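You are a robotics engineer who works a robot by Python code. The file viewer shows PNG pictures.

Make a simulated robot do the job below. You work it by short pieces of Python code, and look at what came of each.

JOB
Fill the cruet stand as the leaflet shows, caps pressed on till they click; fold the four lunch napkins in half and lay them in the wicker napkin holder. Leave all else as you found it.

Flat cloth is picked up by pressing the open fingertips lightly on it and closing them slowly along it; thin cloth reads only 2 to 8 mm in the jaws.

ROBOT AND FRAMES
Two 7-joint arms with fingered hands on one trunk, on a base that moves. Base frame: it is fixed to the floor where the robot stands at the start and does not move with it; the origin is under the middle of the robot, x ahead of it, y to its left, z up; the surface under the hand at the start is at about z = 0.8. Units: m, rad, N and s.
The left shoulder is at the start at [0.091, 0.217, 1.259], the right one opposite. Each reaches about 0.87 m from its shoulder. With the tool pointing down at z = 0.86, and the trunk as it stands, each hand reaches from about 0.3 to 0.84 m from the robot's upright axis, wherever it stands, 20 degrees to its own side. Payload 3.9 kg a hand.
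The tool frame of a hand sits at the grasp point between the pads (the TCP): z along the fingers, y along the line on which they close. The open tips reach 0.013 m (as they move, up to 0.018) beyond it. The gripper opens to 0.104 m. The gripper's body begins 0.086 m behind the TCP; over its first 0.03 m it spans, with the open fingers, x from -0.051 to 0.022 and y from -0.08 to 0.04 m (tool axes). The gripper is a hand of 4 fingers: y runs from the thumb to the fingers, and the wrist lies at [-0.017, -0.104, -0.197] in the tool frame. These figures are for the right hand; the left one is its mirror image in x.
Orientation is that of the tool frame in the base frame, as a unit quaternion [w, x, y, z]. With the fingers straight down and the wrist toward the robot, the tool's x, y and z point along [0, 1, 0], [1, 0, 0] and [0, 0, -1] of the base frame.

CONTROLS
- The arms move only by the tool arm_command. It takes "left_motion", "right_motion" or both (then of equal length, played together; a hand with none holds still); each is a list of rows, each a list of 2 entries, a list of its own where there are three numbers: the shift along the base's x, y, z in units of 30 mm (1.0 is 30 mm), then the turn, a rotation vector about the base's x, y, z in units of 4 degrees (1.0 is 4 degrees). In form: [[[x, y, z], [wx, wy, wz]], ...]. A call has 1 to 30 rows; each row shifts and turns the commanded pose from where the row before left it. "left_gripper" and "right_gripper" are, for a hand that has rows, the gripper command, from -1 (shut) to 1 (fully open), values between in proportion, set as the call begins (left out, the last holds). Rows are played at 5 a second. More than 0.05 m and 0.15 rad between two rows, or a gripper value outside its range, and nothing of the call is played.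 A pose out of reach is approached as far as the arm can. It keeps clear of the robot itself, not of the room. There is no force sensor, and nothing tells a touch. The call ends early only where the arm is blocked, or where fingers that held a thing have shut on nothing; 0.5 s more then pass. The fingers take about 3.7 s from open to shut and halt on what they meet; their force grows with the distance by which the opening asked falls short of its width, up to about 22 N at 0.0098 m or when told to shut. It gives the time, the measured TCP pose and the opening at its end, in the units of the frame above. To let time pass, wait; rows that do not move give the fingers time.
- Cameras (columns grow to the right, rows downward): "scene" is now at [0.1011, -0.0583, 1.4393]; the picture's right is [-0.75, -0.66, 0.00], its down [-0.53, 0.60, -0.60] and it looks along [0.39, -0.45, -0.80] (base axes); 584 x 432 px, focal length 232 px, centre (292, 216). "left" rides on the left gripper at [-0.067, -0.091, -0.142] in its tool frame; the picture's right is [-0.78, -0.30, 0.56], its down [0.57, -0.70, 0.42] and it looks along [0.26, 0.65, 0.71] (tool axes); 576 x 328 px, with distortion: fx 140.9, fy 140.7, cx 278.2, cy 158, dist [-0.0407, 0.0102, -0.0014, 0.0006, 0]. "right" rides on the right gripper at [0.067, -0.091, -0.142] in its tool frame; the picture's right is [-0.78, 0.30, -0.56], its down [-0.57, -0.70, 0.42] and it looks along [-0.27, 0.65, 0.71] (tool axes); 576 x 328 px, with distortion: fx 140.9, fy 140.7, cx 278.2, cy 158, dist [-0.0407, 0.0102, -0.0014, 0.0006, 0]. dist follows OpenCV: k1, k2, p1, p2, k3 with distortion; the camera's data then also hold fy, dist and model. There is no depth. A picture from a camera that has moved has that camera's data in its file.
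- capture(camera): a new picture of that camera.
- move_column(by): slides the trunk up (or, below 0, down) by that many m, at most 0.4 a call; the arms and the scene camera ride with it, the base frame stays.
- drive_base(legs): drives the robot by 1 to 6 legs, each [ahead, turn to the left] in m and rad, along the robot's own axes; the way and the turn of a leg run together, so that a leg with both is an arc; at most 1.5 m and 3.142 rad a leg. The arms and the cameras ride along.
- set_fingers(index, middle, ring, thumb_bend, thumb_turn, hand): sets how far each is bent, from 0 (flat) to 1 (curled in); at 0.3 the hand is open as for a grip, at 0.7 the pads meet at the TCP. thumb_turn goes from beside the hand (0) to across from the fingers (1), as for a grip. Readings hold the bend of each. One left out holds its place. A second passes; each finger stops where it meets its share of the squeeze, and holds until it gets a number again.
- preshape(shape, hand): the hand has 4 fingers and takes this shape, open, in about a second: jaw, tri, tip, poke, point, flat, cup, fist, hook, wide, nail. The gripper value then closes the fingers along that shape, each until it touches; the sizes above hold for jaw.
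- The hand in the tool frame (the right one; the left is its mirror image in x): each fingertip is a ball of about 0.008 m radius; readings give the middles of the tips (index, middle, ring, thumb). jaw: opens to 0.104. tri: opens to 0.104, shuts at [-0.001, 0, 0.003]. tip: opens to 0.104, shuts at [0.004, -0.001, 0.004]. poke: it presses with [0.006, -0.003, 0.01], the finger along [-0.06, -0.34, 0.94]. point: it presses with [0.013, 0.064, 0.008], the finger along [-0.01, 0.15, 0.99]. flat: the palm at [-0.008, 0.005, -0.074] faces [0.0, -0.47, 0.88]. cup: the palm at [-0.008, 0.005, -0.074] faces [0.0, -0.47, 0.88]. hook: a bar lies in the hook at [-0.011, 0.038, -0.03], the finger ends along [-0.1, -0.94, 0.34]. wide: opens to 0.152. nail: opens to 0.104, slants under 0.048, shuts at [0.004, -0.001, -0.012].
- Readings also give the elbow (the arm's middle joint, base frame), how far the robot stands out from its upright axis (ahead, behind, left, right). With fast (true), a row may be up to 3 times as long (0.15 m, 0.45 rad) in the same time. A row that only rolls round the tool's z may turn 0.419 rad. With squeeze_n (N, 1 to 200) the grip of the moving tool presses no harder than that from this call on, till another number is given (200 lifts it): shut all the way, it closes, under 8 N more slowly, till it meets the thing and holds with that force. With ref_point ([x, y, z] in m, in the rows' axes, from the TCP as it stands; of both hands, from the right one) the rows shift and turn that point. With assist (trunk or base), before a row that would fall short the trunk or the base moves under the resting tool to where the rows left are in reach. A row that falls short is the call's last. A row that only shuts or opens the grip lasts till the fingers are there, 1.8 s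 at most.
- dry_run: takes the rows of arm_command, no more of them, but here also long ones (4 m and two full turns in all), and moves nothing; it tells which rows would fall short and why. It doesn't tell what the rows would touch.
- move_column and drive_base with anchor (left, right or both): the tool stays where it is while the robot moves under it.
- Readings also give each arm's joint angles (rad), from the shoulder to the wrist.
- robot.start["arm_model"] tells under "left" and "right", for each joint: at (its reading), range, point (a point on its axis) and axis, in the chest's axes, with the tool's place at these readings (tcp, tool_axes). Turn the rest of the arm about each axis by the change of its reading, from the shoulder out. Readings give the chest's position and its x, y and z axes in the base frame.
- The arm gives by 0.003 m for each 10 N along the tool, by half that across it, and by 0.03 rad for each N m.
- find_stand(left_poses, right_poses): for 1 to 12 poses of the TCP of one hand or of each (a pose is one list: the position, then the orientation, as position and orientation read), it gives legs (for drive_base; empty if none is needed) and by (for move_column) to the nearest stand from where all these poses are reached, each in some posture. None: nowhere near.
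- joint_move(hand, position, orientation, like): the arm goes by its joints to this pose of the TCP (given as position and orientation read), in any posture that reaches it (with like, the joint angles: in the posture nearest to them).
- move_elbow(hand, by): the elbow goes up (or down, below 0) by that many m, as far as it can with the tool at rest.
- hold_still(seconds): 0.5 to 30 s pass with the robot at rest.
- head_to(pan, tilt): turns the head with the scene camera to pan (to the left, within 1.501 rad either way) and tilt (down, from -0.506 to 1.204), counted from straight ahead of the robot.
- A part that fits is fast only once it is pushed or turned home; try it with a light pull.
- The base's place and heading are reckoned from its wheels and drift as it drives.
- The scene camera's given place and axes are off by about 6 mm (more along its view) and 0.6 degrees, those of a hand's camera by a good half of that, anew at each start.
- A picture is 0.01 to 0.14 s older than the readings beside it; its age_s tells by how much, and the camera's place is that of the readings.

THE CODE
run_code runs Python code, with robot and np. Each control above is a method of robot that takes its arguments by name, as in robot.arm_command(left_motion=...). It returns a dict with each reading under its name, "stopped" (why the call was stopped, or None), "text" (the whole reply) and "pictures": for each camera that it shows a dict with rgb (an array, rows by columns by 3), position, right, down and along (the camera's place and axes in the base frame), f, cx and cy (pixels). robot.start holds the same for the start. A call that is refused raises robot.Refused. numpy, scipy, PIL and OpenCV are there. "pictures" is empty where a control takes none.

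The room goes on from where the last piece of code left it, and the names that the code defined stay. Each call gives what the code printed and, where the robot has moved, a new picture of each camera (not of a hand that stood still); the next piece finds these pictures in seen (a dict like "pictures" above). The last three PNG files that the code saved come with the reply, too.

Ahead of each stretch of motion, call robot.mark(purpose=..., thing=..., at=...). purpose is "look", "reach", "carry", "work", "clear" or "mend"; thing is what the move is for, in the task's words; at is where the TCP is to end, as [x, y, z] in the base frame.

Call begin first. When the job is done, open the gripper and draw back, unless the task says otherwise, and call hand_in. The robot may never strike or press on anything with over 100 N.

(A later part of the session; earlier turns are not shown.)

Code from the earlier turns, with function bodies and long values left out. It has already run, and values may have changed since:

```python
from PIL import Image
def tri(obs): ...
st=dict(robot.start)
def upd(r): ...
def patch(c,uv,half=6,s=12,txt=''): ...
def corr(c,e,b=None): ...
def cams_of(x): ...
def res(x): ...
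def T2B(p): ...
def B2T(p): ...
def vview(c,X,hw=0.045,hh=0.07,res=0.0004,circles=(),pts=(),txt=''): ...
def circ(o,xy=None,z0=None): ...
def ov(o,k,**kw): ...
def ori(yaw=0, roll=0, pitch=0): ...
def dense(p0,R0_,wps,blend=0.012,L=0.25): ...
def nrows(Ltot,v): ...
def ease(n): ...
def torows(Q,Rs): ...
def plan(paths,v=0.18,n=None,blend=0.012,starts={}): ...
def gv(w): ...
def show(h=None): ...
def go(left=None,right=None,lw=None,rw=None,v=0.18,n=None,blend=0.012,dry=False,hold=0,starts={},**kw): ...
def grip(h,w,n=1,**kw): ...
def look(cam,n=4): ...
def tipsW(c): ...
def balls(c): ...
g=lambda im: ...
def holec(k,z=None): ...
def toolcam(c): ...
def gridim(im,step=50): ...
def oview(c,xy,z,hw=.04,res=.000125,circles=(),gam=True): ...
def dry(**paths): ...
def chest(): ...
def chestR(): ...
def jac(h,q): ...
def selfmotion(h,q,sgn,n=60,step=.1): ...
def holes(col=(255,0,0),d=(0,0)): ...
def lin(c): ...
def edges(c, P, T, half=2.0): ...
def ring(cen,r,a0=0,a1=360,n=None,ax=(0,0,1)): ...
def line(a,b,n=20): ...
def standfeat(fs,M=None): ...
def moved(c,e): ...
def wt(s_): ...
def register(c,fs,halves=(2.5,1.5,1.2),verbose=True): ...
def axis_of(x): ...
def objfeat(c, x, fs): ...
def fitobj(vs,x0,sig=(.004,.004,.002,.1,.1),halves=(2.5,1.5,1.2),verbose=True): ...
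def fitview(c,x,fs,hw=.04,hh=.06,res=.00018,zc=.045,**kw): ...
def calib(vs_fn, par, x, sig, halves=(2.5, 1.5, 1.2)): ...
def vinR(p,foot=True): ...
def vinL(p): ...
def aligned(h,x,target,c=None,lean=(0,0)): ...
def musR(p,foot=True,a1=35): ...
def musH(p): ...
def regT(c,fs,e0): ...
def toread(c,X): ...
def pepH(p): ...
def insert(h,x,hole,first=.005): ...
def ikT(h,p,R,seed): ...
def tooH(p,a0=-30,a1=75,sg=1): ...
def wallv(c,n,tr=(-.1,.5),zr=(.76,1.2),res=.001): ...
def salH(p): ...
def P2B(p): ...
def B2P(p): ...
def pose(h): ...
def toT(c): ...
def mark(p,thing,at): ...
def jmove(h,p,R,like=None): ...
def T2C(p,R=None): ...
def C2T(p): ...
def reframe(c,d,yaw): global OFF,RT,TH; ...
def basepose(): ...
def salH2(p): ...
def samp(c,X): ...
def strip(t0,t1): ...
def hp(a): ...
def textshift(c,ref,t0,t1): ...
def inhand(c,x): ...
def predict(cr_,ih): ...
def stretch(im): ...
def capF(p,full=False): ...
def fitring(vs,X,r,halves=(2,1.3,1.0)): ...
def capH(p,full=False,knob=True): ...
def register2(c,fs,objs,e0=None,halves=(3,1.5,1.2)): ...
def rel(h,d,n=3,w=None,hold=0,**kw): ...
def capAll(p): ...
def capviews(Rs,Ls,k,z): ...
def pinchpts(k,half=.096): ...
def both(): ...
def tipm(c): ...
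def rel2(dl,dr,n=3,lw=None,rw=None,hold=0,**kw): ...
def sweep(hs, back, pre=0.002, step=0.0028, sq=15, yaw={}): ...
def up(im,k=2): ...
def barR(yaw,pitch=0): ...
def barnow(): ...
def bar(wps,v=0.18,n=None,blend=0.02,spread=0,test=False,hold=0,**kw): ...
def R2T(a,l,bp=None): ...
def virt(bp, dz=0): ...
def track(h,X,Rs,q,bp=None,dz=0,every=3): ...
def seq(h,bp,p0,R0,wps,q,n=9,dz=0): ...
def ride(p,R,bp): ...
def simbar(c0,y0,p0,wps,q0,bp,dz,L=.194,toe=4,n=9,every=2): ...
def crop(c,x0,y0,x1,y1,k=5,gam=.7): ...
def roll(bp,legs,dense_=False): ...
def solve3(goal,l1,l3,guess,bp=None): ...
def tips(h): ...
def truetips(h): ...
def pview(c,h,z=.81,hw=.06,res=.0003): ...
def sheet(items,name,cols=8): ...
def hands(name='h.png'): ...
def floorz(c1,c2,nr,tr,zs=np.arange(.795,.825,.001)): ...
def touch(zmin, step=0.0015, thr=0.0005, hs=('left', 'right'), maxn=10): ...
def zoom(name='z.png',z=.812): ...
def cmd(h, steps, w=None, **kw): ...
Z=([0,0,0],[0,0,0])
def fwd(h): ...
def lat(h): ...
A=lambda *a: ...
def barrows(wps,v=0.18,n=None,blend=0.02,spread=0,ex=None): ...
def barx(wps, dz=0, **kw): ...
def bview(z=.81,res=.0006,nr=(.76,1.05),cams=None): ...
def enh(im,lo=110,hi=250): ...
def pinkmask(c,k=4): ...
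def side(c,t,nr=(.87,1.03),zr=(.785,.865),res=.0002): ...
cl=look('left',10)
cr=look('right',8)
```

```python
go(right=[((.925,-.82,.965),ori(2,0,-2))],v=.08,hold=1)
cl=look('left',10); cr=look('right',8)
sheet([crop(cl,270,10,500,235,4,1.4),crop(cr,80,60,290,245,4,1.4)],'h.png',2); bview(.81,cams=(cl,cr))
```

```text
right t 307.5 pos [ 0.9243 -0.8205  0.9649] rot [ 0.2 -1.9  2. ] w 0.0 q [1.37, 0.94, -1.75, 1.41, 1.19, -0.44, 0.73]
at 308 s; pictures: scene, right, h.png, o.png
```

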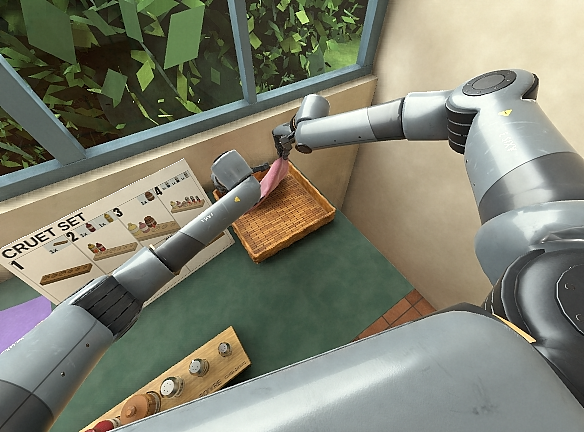

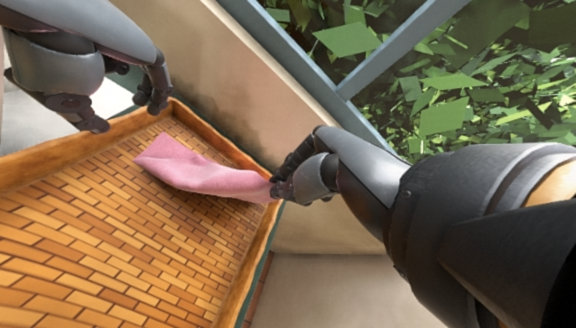

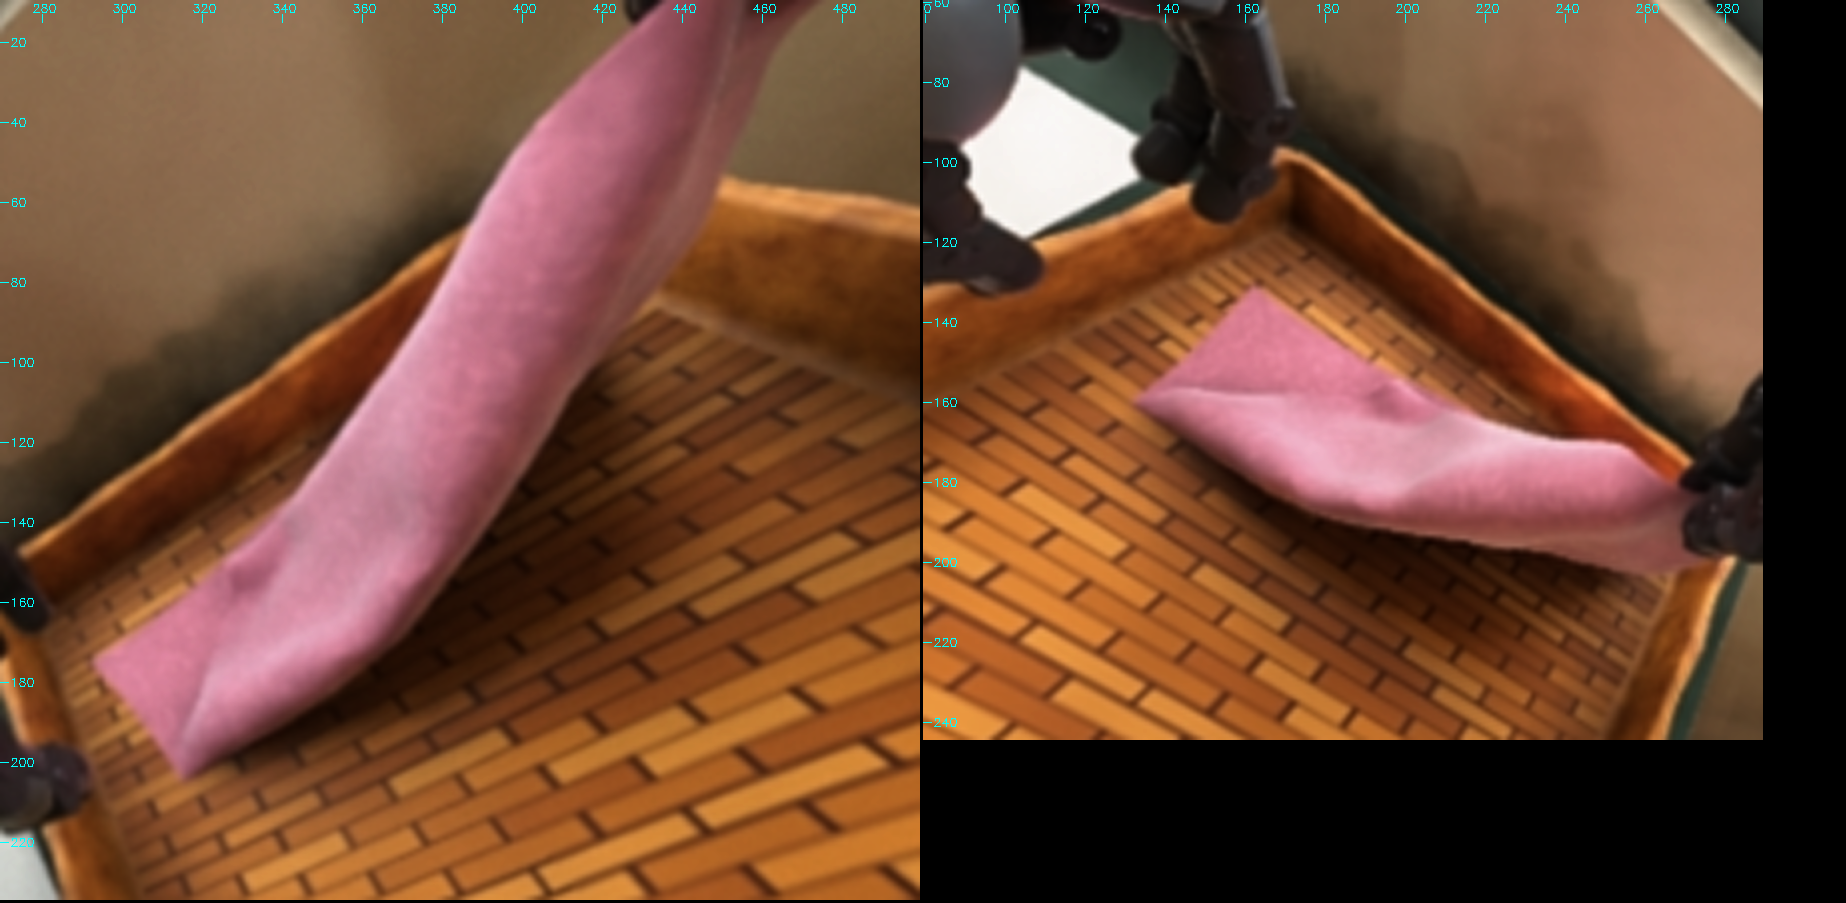

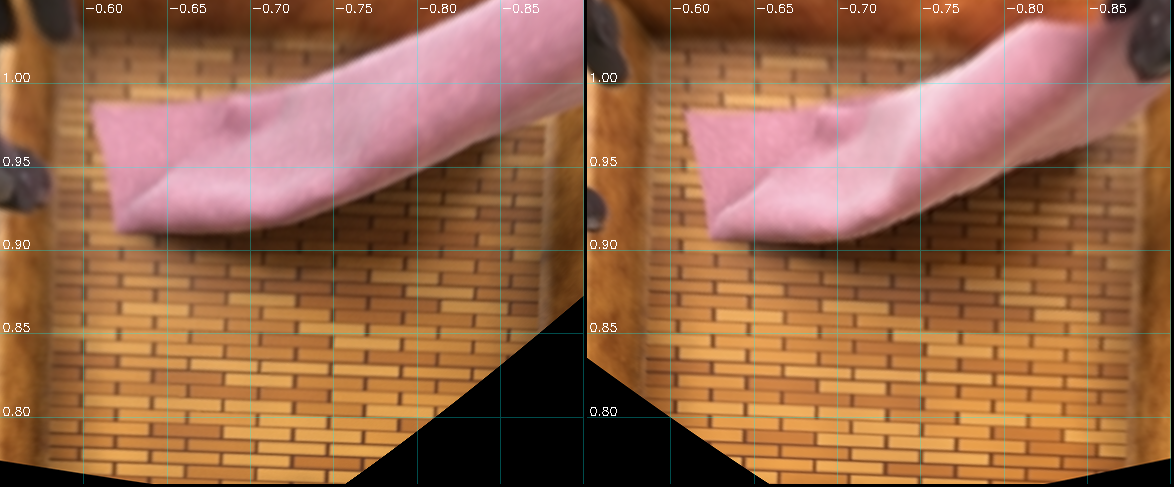

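```python
for nm,a,b in(('nose',(316,204),(132.5,160)),('corner',(326,151),(195,154.5)),('valley',(328,156),(192,160)),('botL',(292.5,175),(162.5,131)),('mid',(322.5,176),(165,158)),('knee',(372,163),(193,187)),('hemk',(398,47),(253,171))):
    X,e=tri([(cl,A(*a)),(cr,A(*b))]); print(nm,X,e)
sheet([crop(cl,285,115,385,210,9,1.6),crop(cr,125,120,235,200,9,1.6)],'h.png',2)
```

```text
nose [ 0.9114 -0.62    0.8034] [array([0.9, 0.9]), array([ 0.7, -1. ])]
corner [ 0.9763 -0.6882  0.8255] [array([1.4, 0.8]), array([ 0.4, -1.4])]
valley [ 0.9731 -0.687   0.8086] [array([2.5, 1.4]), array([ 0.6, -2.4])]
botL [ 0.9894 -0.6036  0.8026] [array([0.9, 0.5]), array([ 0.2, -1. ])]
mid [ 0.9359 -0.6593  0.8303] [array([1.7, 1.2]), array([ 0.7, -1.7])]
knee [ 0.9177 -0.7291  0.8245] [array([-0.3, -0.3]), array([-0.2,  0.3])]
hemk [ 0.9412 -0.7859  0.9492] [array([4.1, 1.3]), array([ 0.6, -2.4])]
at 308 s; pictures: h.png
```

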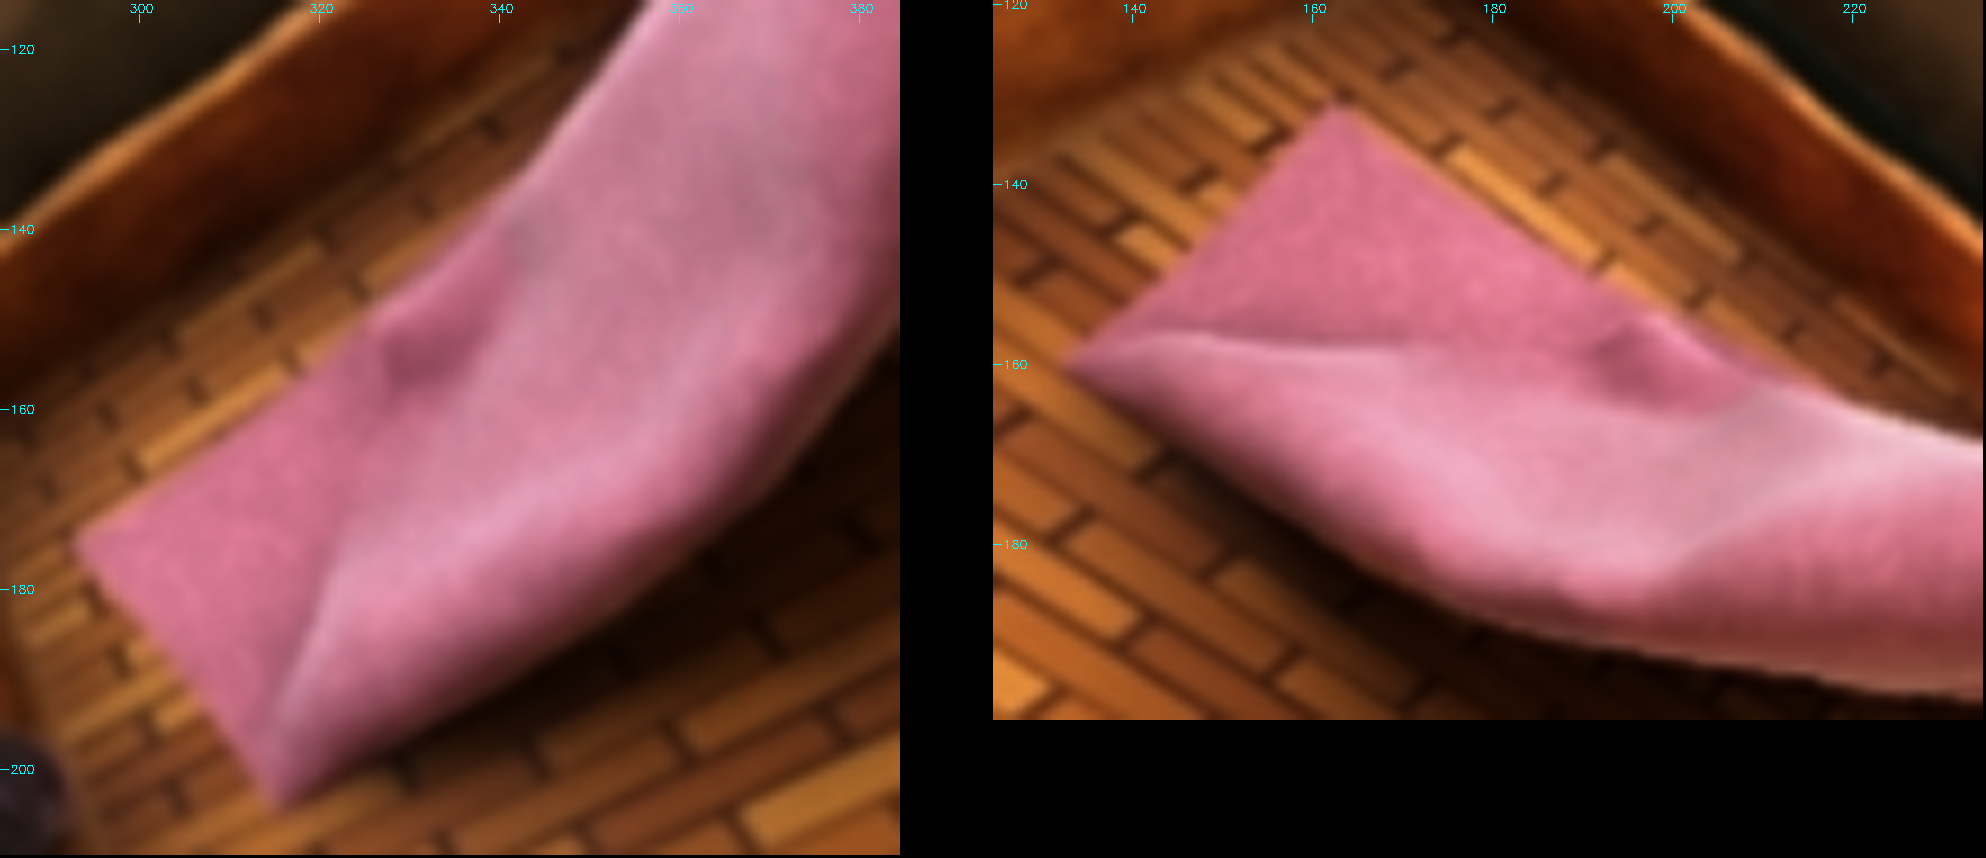

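```python
mark('mend','pink napkin',(.964,-.702,.827))
go(left=[((.955,-.685,.885),ori(-8,0,-2)),((.964,-.701,.858),ori(-8,0,-2)),(.964,-.701,.838)],lw=.026,v=.1,hold=1)
cl,cr=both(); hands(); sheet([vview(c,(.972,-.70,.825),.06,.04,.0002) for c in(cl,cr)],'z.png',2)
```

```text
DRY 10 left hand would fall short: row 8 (row 8: the arm is stretched; short by 0.009 m and 0.0 rad; the last pose is in reach with the trunk moved by -0.05 m; with assist the robot looks for a place from which the rows are in reach)
left fingertips at the last pose, as now bent (base frame): [[0.698, -1.004, 0.835], [0.707, -0.986, 0.835], [0.683, -0.952, 0.892], [0.652, -0.969, 0.834]]
Traceback (most recent call last):
  File "code164", line 2, in <module>
    go(left=[((.955,-.685,.885),ori(-8,0,-2)),((.964,-.701,.858),ori(-8,0,-2)),(.964,-.701,.838)],lw=.026,v=.1,hold=1)
    ~~^^^^^^^^^^^^^^^^^^^^^^^^^^^^^^^^^^^^^^^^^^^^^^^^^^^^^^^^^^^^^^^^^^^^^^^^^^^^^^^^^^^^^^^^^^^^^^^^^^^^^^^^^^^^^^^^
  File "code17", line 46, in go
    if not dry: raise RuntimeError('would fall short')
                ^^^^^^^^^^^^^^^^^^^^^^^^^^^^^^^^^^^^^^
RuntimeError: would fall short
at 308 s; pictures: scene
```

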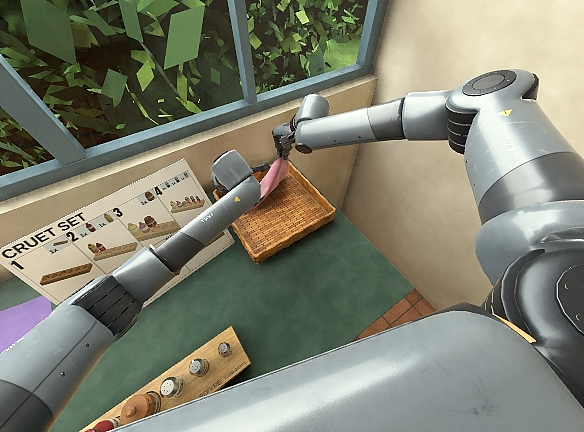

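```python
upd(robot.move_column(by=-.05,anchor='both'))
dry(left=[((.964,-.701,.826),ori(-10,0,-3))])
go(left=[((.955,-.685,.885),ori(-10,0,-3)),((.964,-.701,.858),ori(-10,0,-3)),(.964,-.701,.838)],lw=.026,v=.1,hold=1); print(B2P(st['left_elbow']))
cl,cr=both(); hands(); sheet([vview(c,(.972,-.70,.825),.06,.04,.0002) for c in(cl,cr)],'z.png',2)
```

```text
DRY every row is in reach
left 
left t 311.4 pos [ 0.9639 -0.7013  0.8382] rot [  0.1  -2.9 -10.1] w 0.026 q [1.07, -0.04, -1.11, 0.6, 0.3, -0.97, 1.29]
[ 0.65277342 -0.39080342  1.106     ]
at 311 s; pictures: scene, left, h.png, z.png
```

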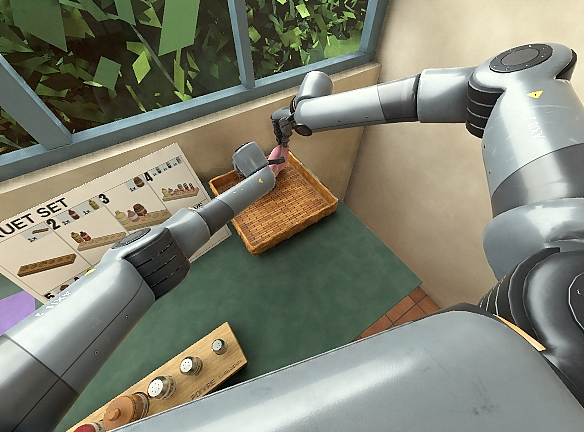

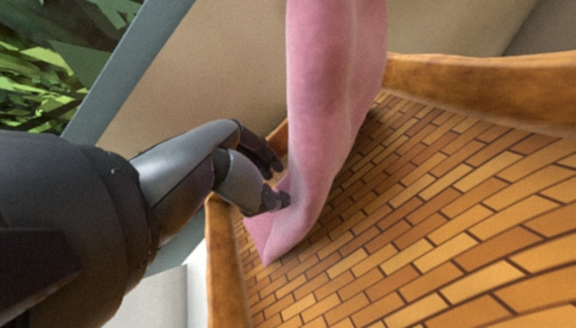

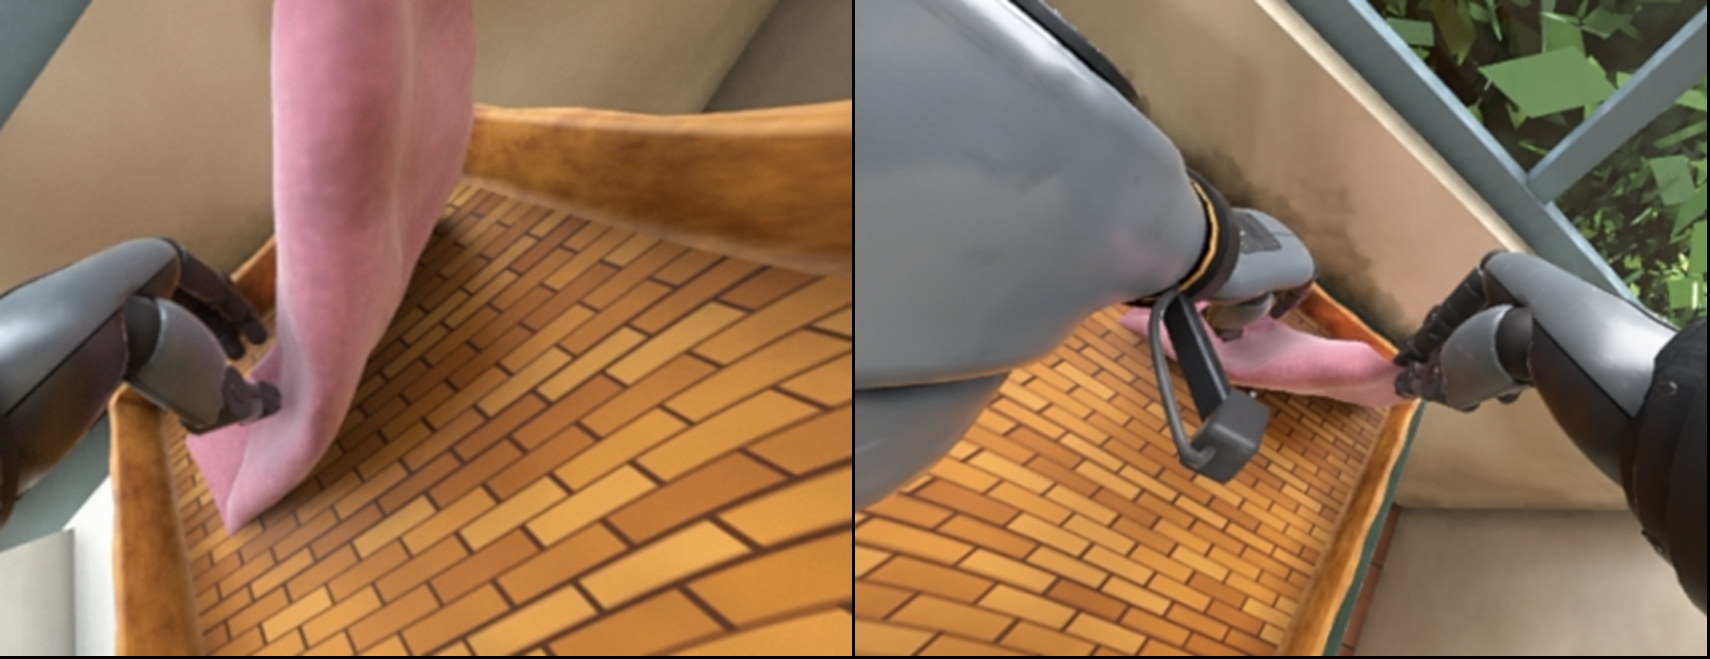

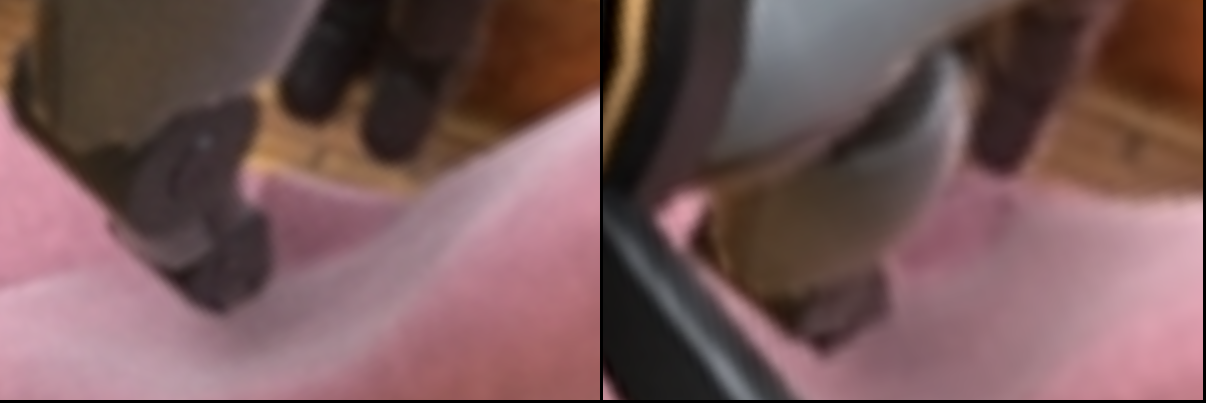

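```python
rel('left',[0,0,-.0135],n=3,hold=1); show('left')
if pose('left')[0][2]<.828:
    grip('left',.010,4,squeeze_n=22)
    cl,cr=both(); im0=[vview(c,(.972,-.70,.825),.06,.04,.0002) for c in(cl,cr)]
    grip('left',0,4,squeeze_n=22); show('left')
cl,cr=both(); hands(); sheet(im0+[vview(c,(.972,-.70,.825),.06,.04,.0002) for c in(cl,cr)],'z.png',2)
```

```text
left t 312.4 pos [ 0.9633 -0.7015  0.8245] rot [  0.1  -2.9 -10.2] w 0.026 q [1.09, -0.07, -1.2, 0.52, 0.37, -0.92, 1.32]
left t 314.1 w 0.0048 [[-0.0083, 0.0106, 0.003], [0.0106, 0.0091, 0.0034], [0.0299, -0.0054, -0.0618], [-0.001, -0.0073, 0.0013]]
left t 315.8 w 0.0 [[-0.0076, 0.0034, 0.0044], [0.011, -0.0011, 0.0029], [0.0302, -0.007, -0.0584], [0.001, -0.0037, 0.0029]]
left t 315.8 pos [ 0.9637 -0.701   0.8245] rot [  0.   -3.  -10.2] w 0.0 q [1.09, -0.07, -1.2, 0.52, 0.37, -0.92, 1.32]
at 317 s; pictures: scene, left, h.png, z.png
```

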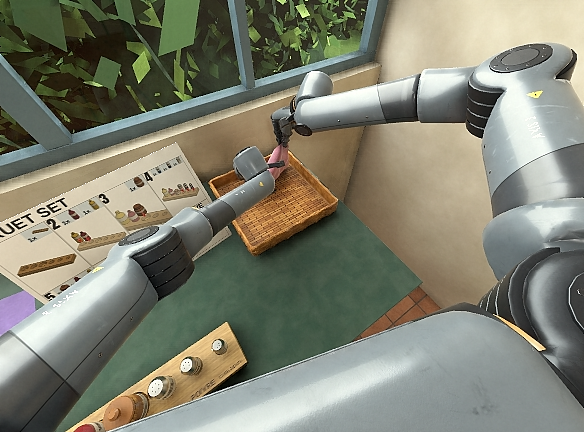

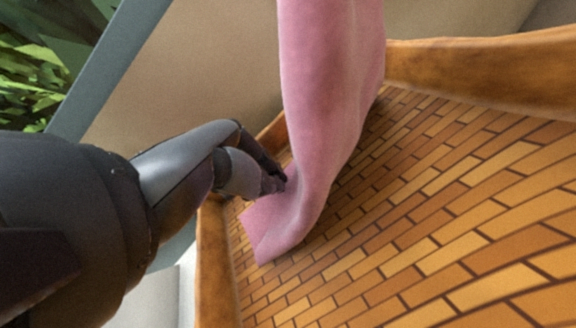

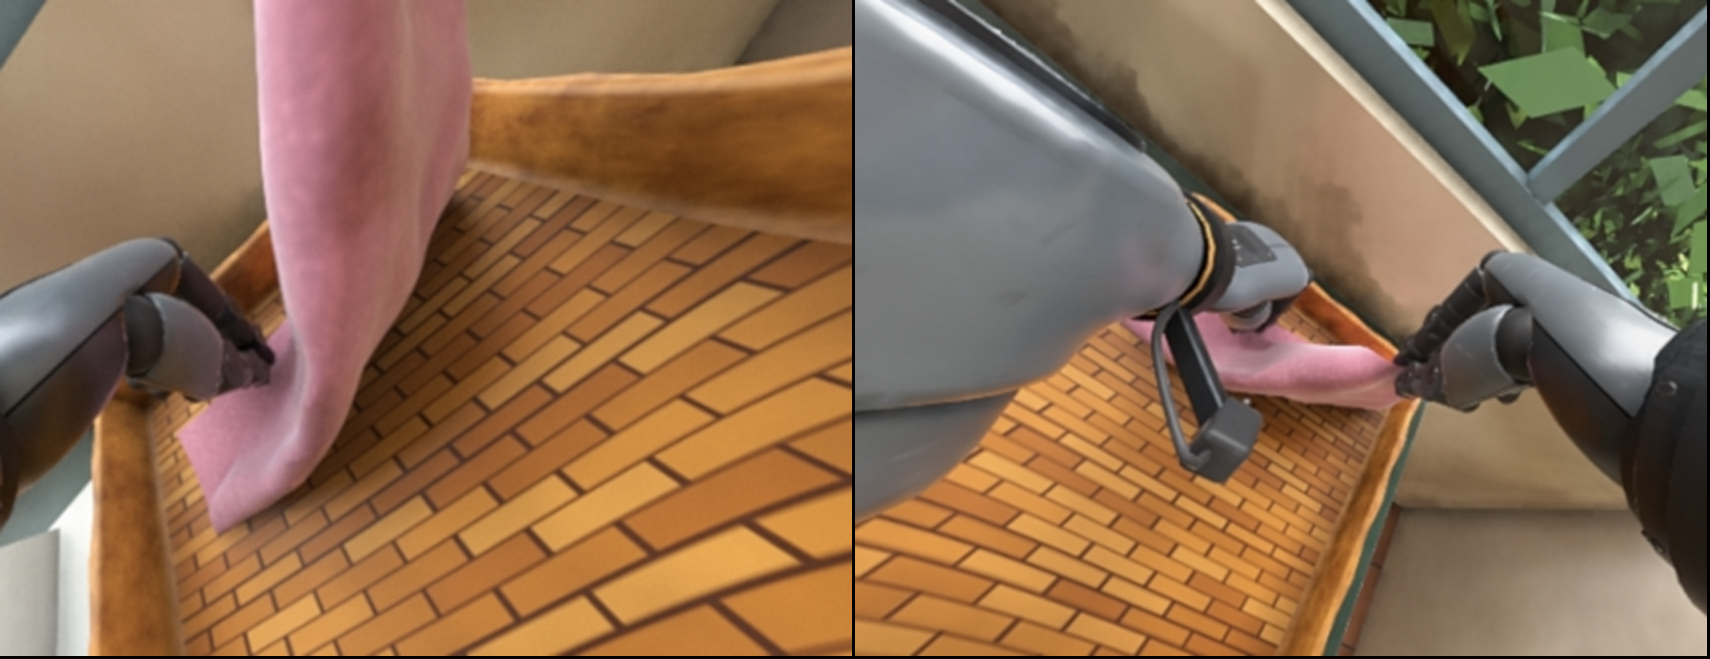

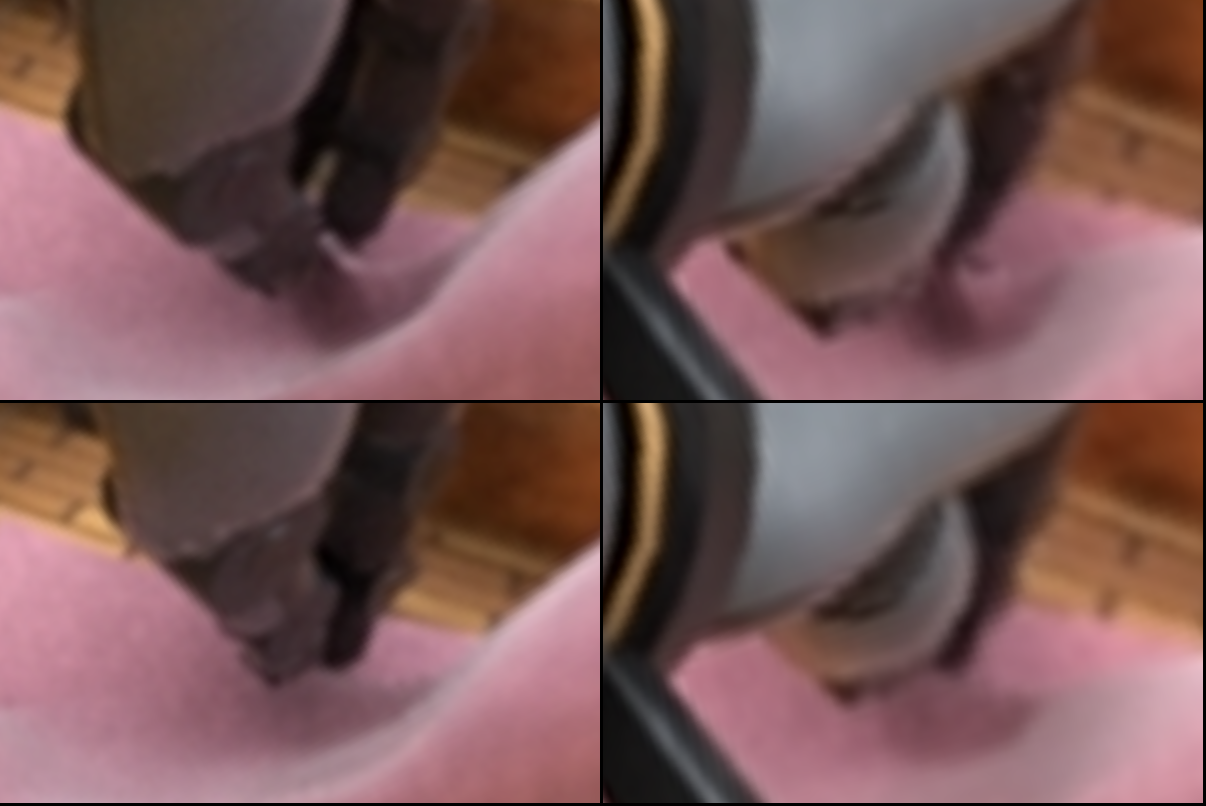

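```python
rel('left',[-.003,.004,.025],n=4,hold=1); show('left')
cl,cr=both(); hands(); sheet([vview(c,(.965,-.70,.83),.07,.05,.0002) for c in(cl,cr)],'z.png',2)
```

```text
left t 320.0 pos [ 0.9615 -0.6968  0.8487] rot [  0.   -3.  -10.2] w 0.0 q [1.11, 0.07, -1.27, 0.76, 0.43, -1.02, 1.37]
at 321 s; pictures: scene, left, h.png, z.png
```

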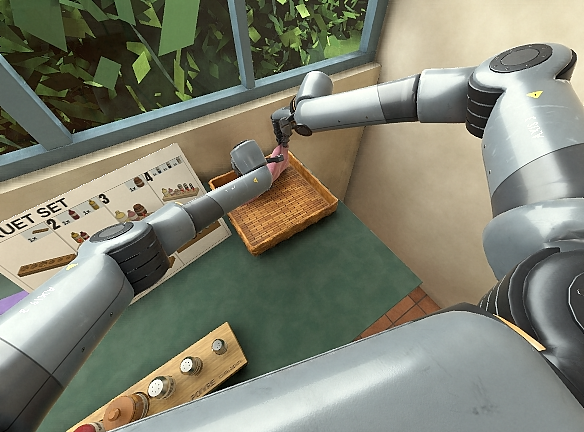

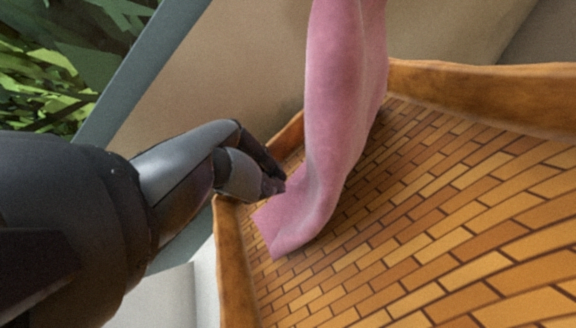

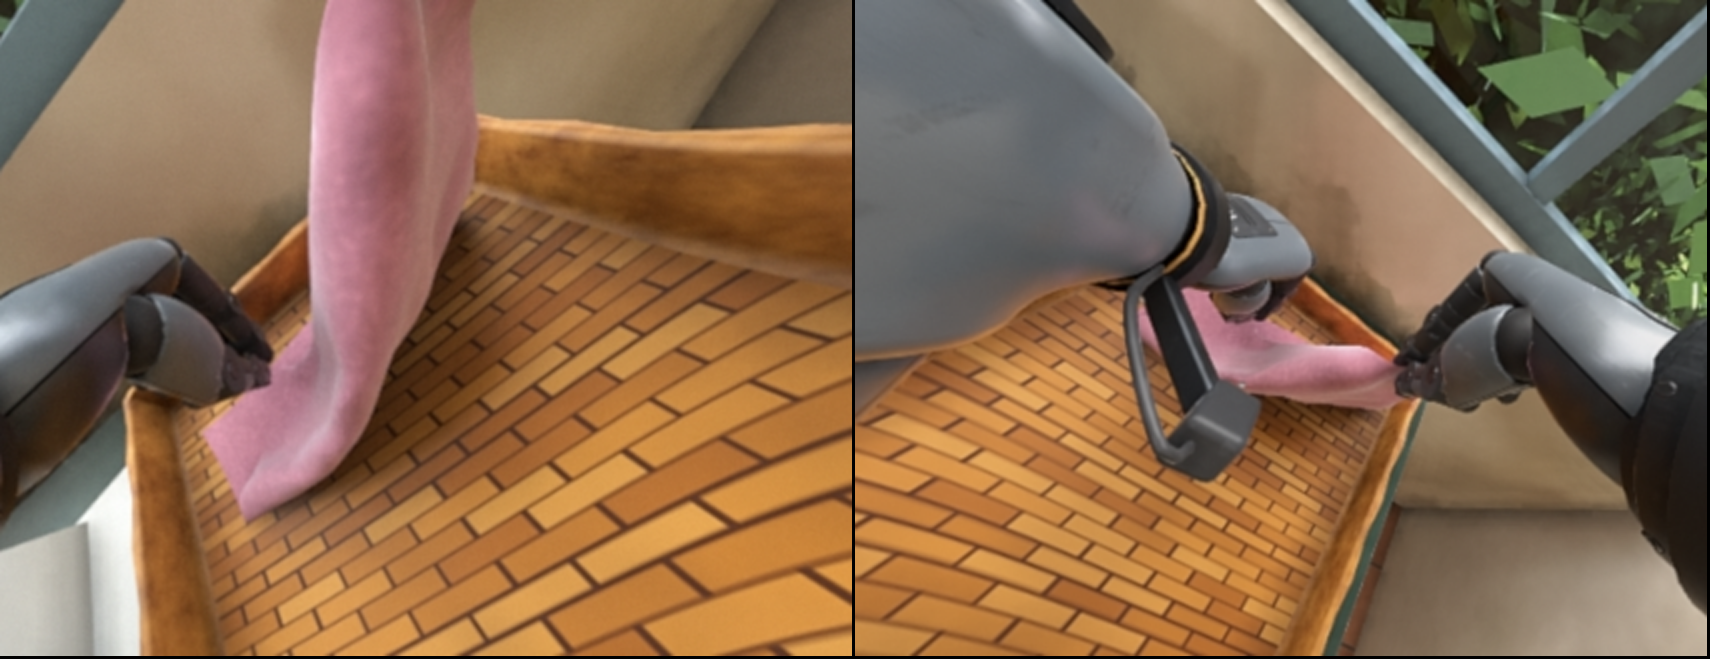

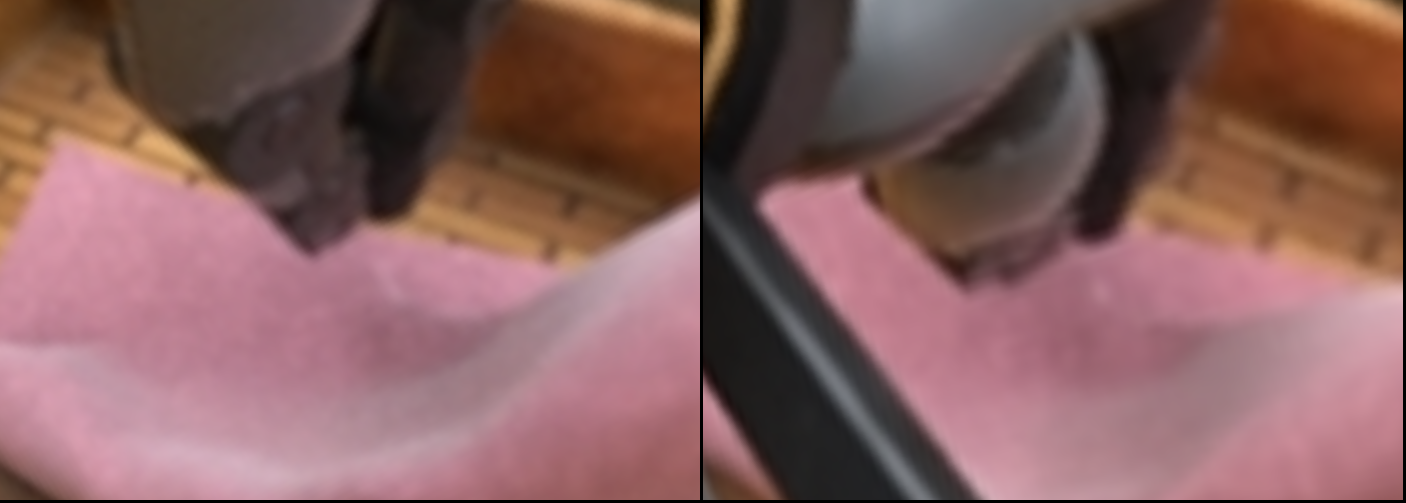

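```python
mark('mend','pink napkin',(.951,-.63,.82))
go(left=[((.955,-.67,.862),ori(-6,0,0)),((.951,-.631,.845),ori(-3,0,0))],lw=.032,v=.08,hold=2)
cl,cr=both(); hands(); sheet([pview(cl,'left',z=.807),pview(cr,'left',z=.807)],'o.png',2); print(st['left_fingertips'])
```

```text
left t 322.5 pos [ 0.9503 -0.6311  0.8454] rot [ 0.1  0.1 -3. ] w 0.0316 q [0.97, 0.28, -1.18, 1.11, 0.37, -1.22, 1.45]
[[-0.0094, 0.0241, 0.0039], [0.0106, 0.0237, 0.0045], [0.0297, -0.007, -0.0541], [0.0004, -0.0253, 0.003]]
at 323 s; pictures: scene, left, h.png, o.png
```

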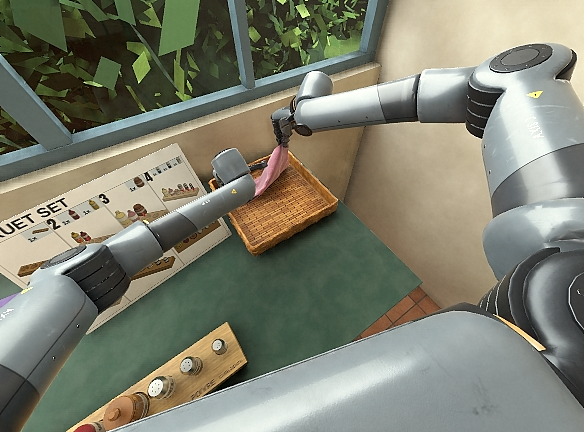

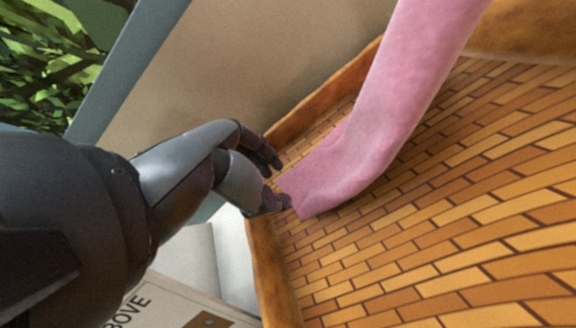

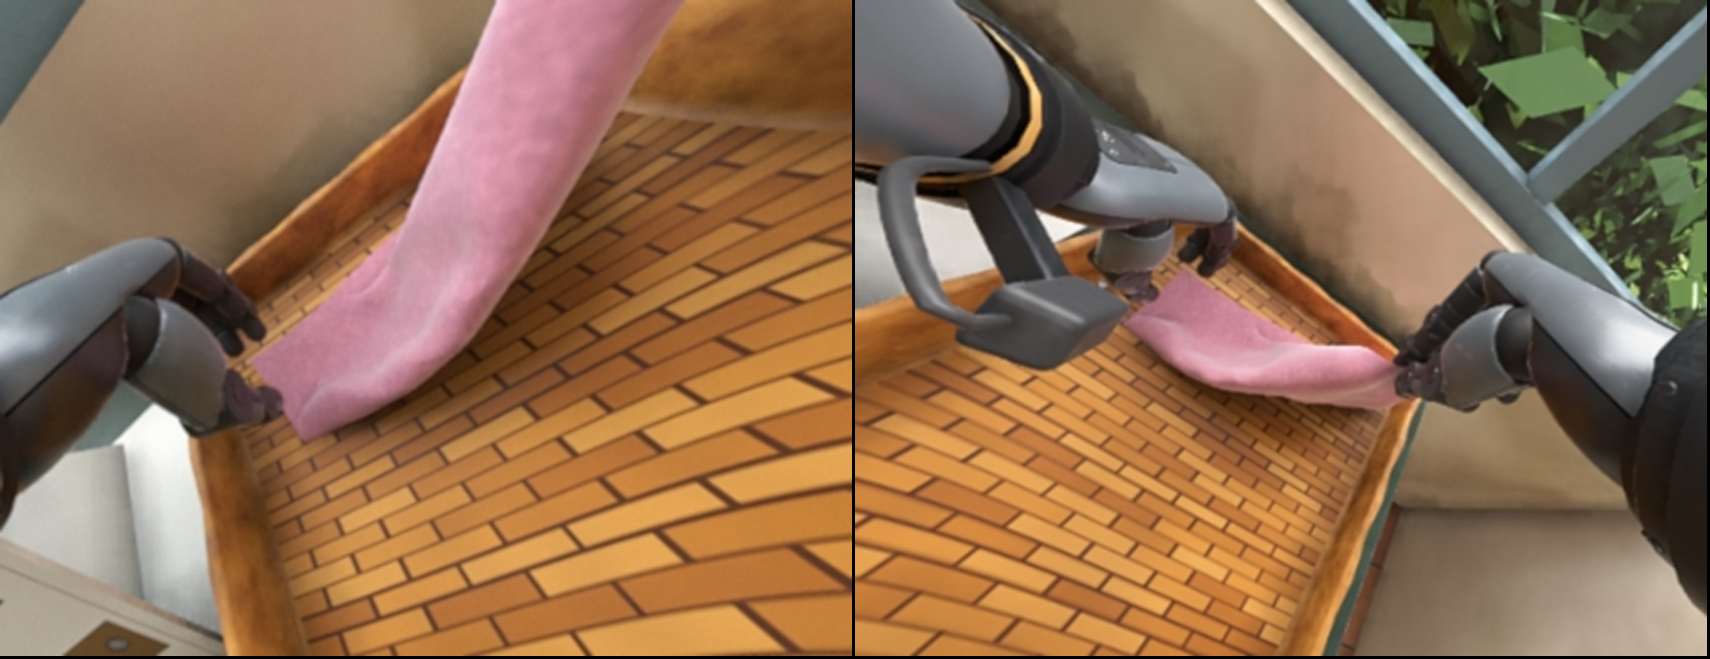

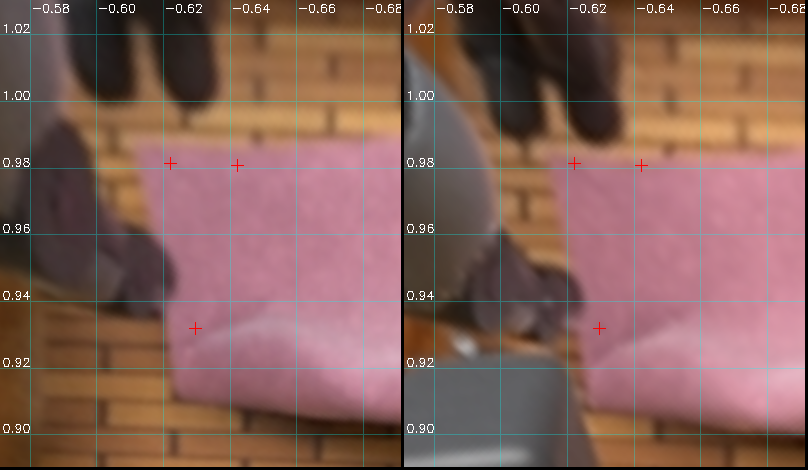

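```python
def feel(h,z1,step=.002,thr=.0012,maxn=4,d=(0,0)):
    z=pose(h)[0][2]; rel(h,[d[0],d[1],z1-z],n=max(2,int((z-z1)/.008)+1),hold=1); z0=pose(h)[0][2]; print(h,'start',z0,'asked',z1)
    if z0-z1>.0015: return
    for i in range(maxn):
        upd(robot.arm_command(**cmd(h,[([0,0,-step],[0,0,0])]))); z=pose(h)[0][2]; held=z-(z0-step*(i+1)); print(round(z,4),round(held,4))
        if held>thr: break
feel('left',.823,d=(.003,-.002))
grip('left',.014,4,squeeze_n=15); show('left')
cl,cr=both(); sheet([vview(c,(.96,-.635,.815),.06,.04,.0002) for c in(cl,cr)],'z.png',2)
```

```text
left start 0.8231 asked 0.823
0.8213 0.0002
0.8207 0.0016
left t 326.5 w 0.0104 [[-0.0076, 0.0093, 0.0029], [0.0109, 0.0121, 0.003], [0.0297, -0.0061, -0.0612], [-0.0013, -0.0111, 0.0022]]
left t 326.5 pos [ 0.9533 -0.6333  0.8202] rot [-0.   0.2 -3.2] w 0.0104 q [0.96, 0.23, -1.21, 1.0, 0.36, -1.14, 1.46]
at 327 s; pictures: scene, left, z.png
```

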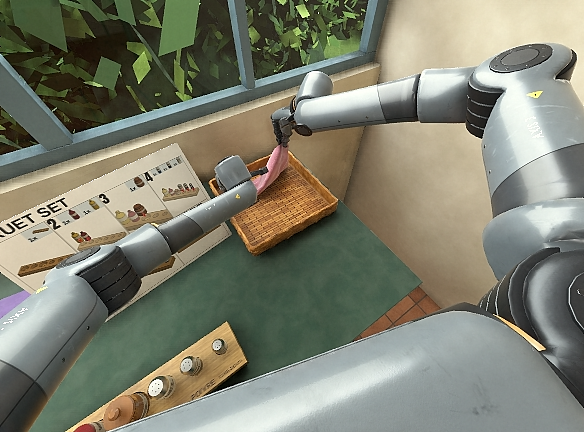

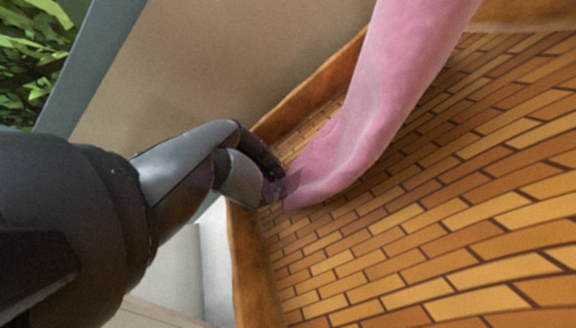

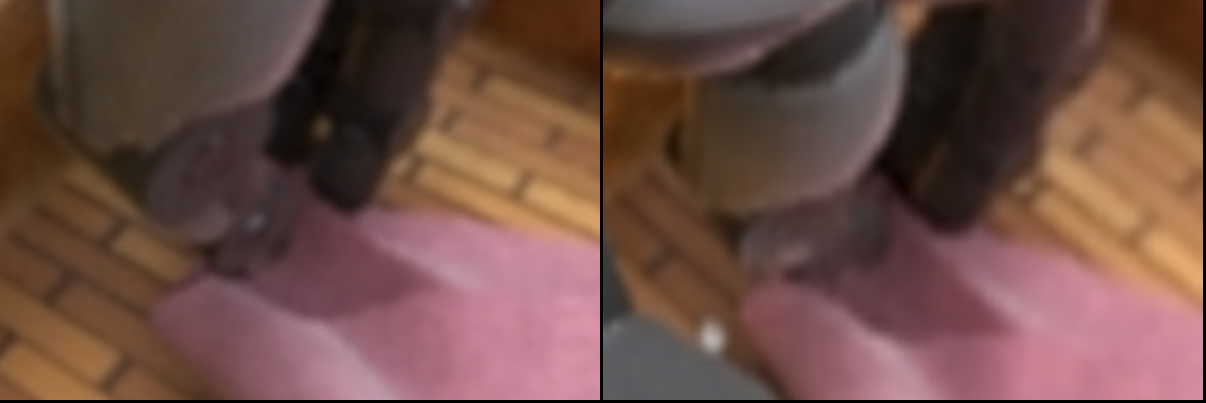

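```python
grip('left',0,5,squeeze_n=22)
go(left=[(.95,-.633,.829)],right=[((.86,-.825,.94),ori(2,0,-5)),((.785,-.825,.875),ori(2,0,-5))],v=.1,hold=1)
cs=look('scene',4); cl,cr=both(); hands(); bview(.807,nr=(.72,1.05))
```

```text
left t 328.2 w 0.0024 [[-0.0069, 0.0087, 0.0039], [0.0114, 0.0053, 0.0023], [0.0302, -0.0051, -0.0636], [-0.0004, -0.0048, 0.0008]]
left t 331.0 pos [ 0.9508 -0.6322  0.8271] rot [-0.   0.2 -3.2] w 0.0024 q [0.96, 0.24, -1.2, 1.04, 0.36, -1.17, 1.46]
right t 331.0 pos [ 0.7847 -0.8254  0.8746] rot [ 0.1 -4.6  1.8] w 0.0 q [1.0, 1.32, -1.6, 1.88, 0.47, -0.42, 1.19]
at 331 s; pictures: scene, right, left, h.png, o.png
```

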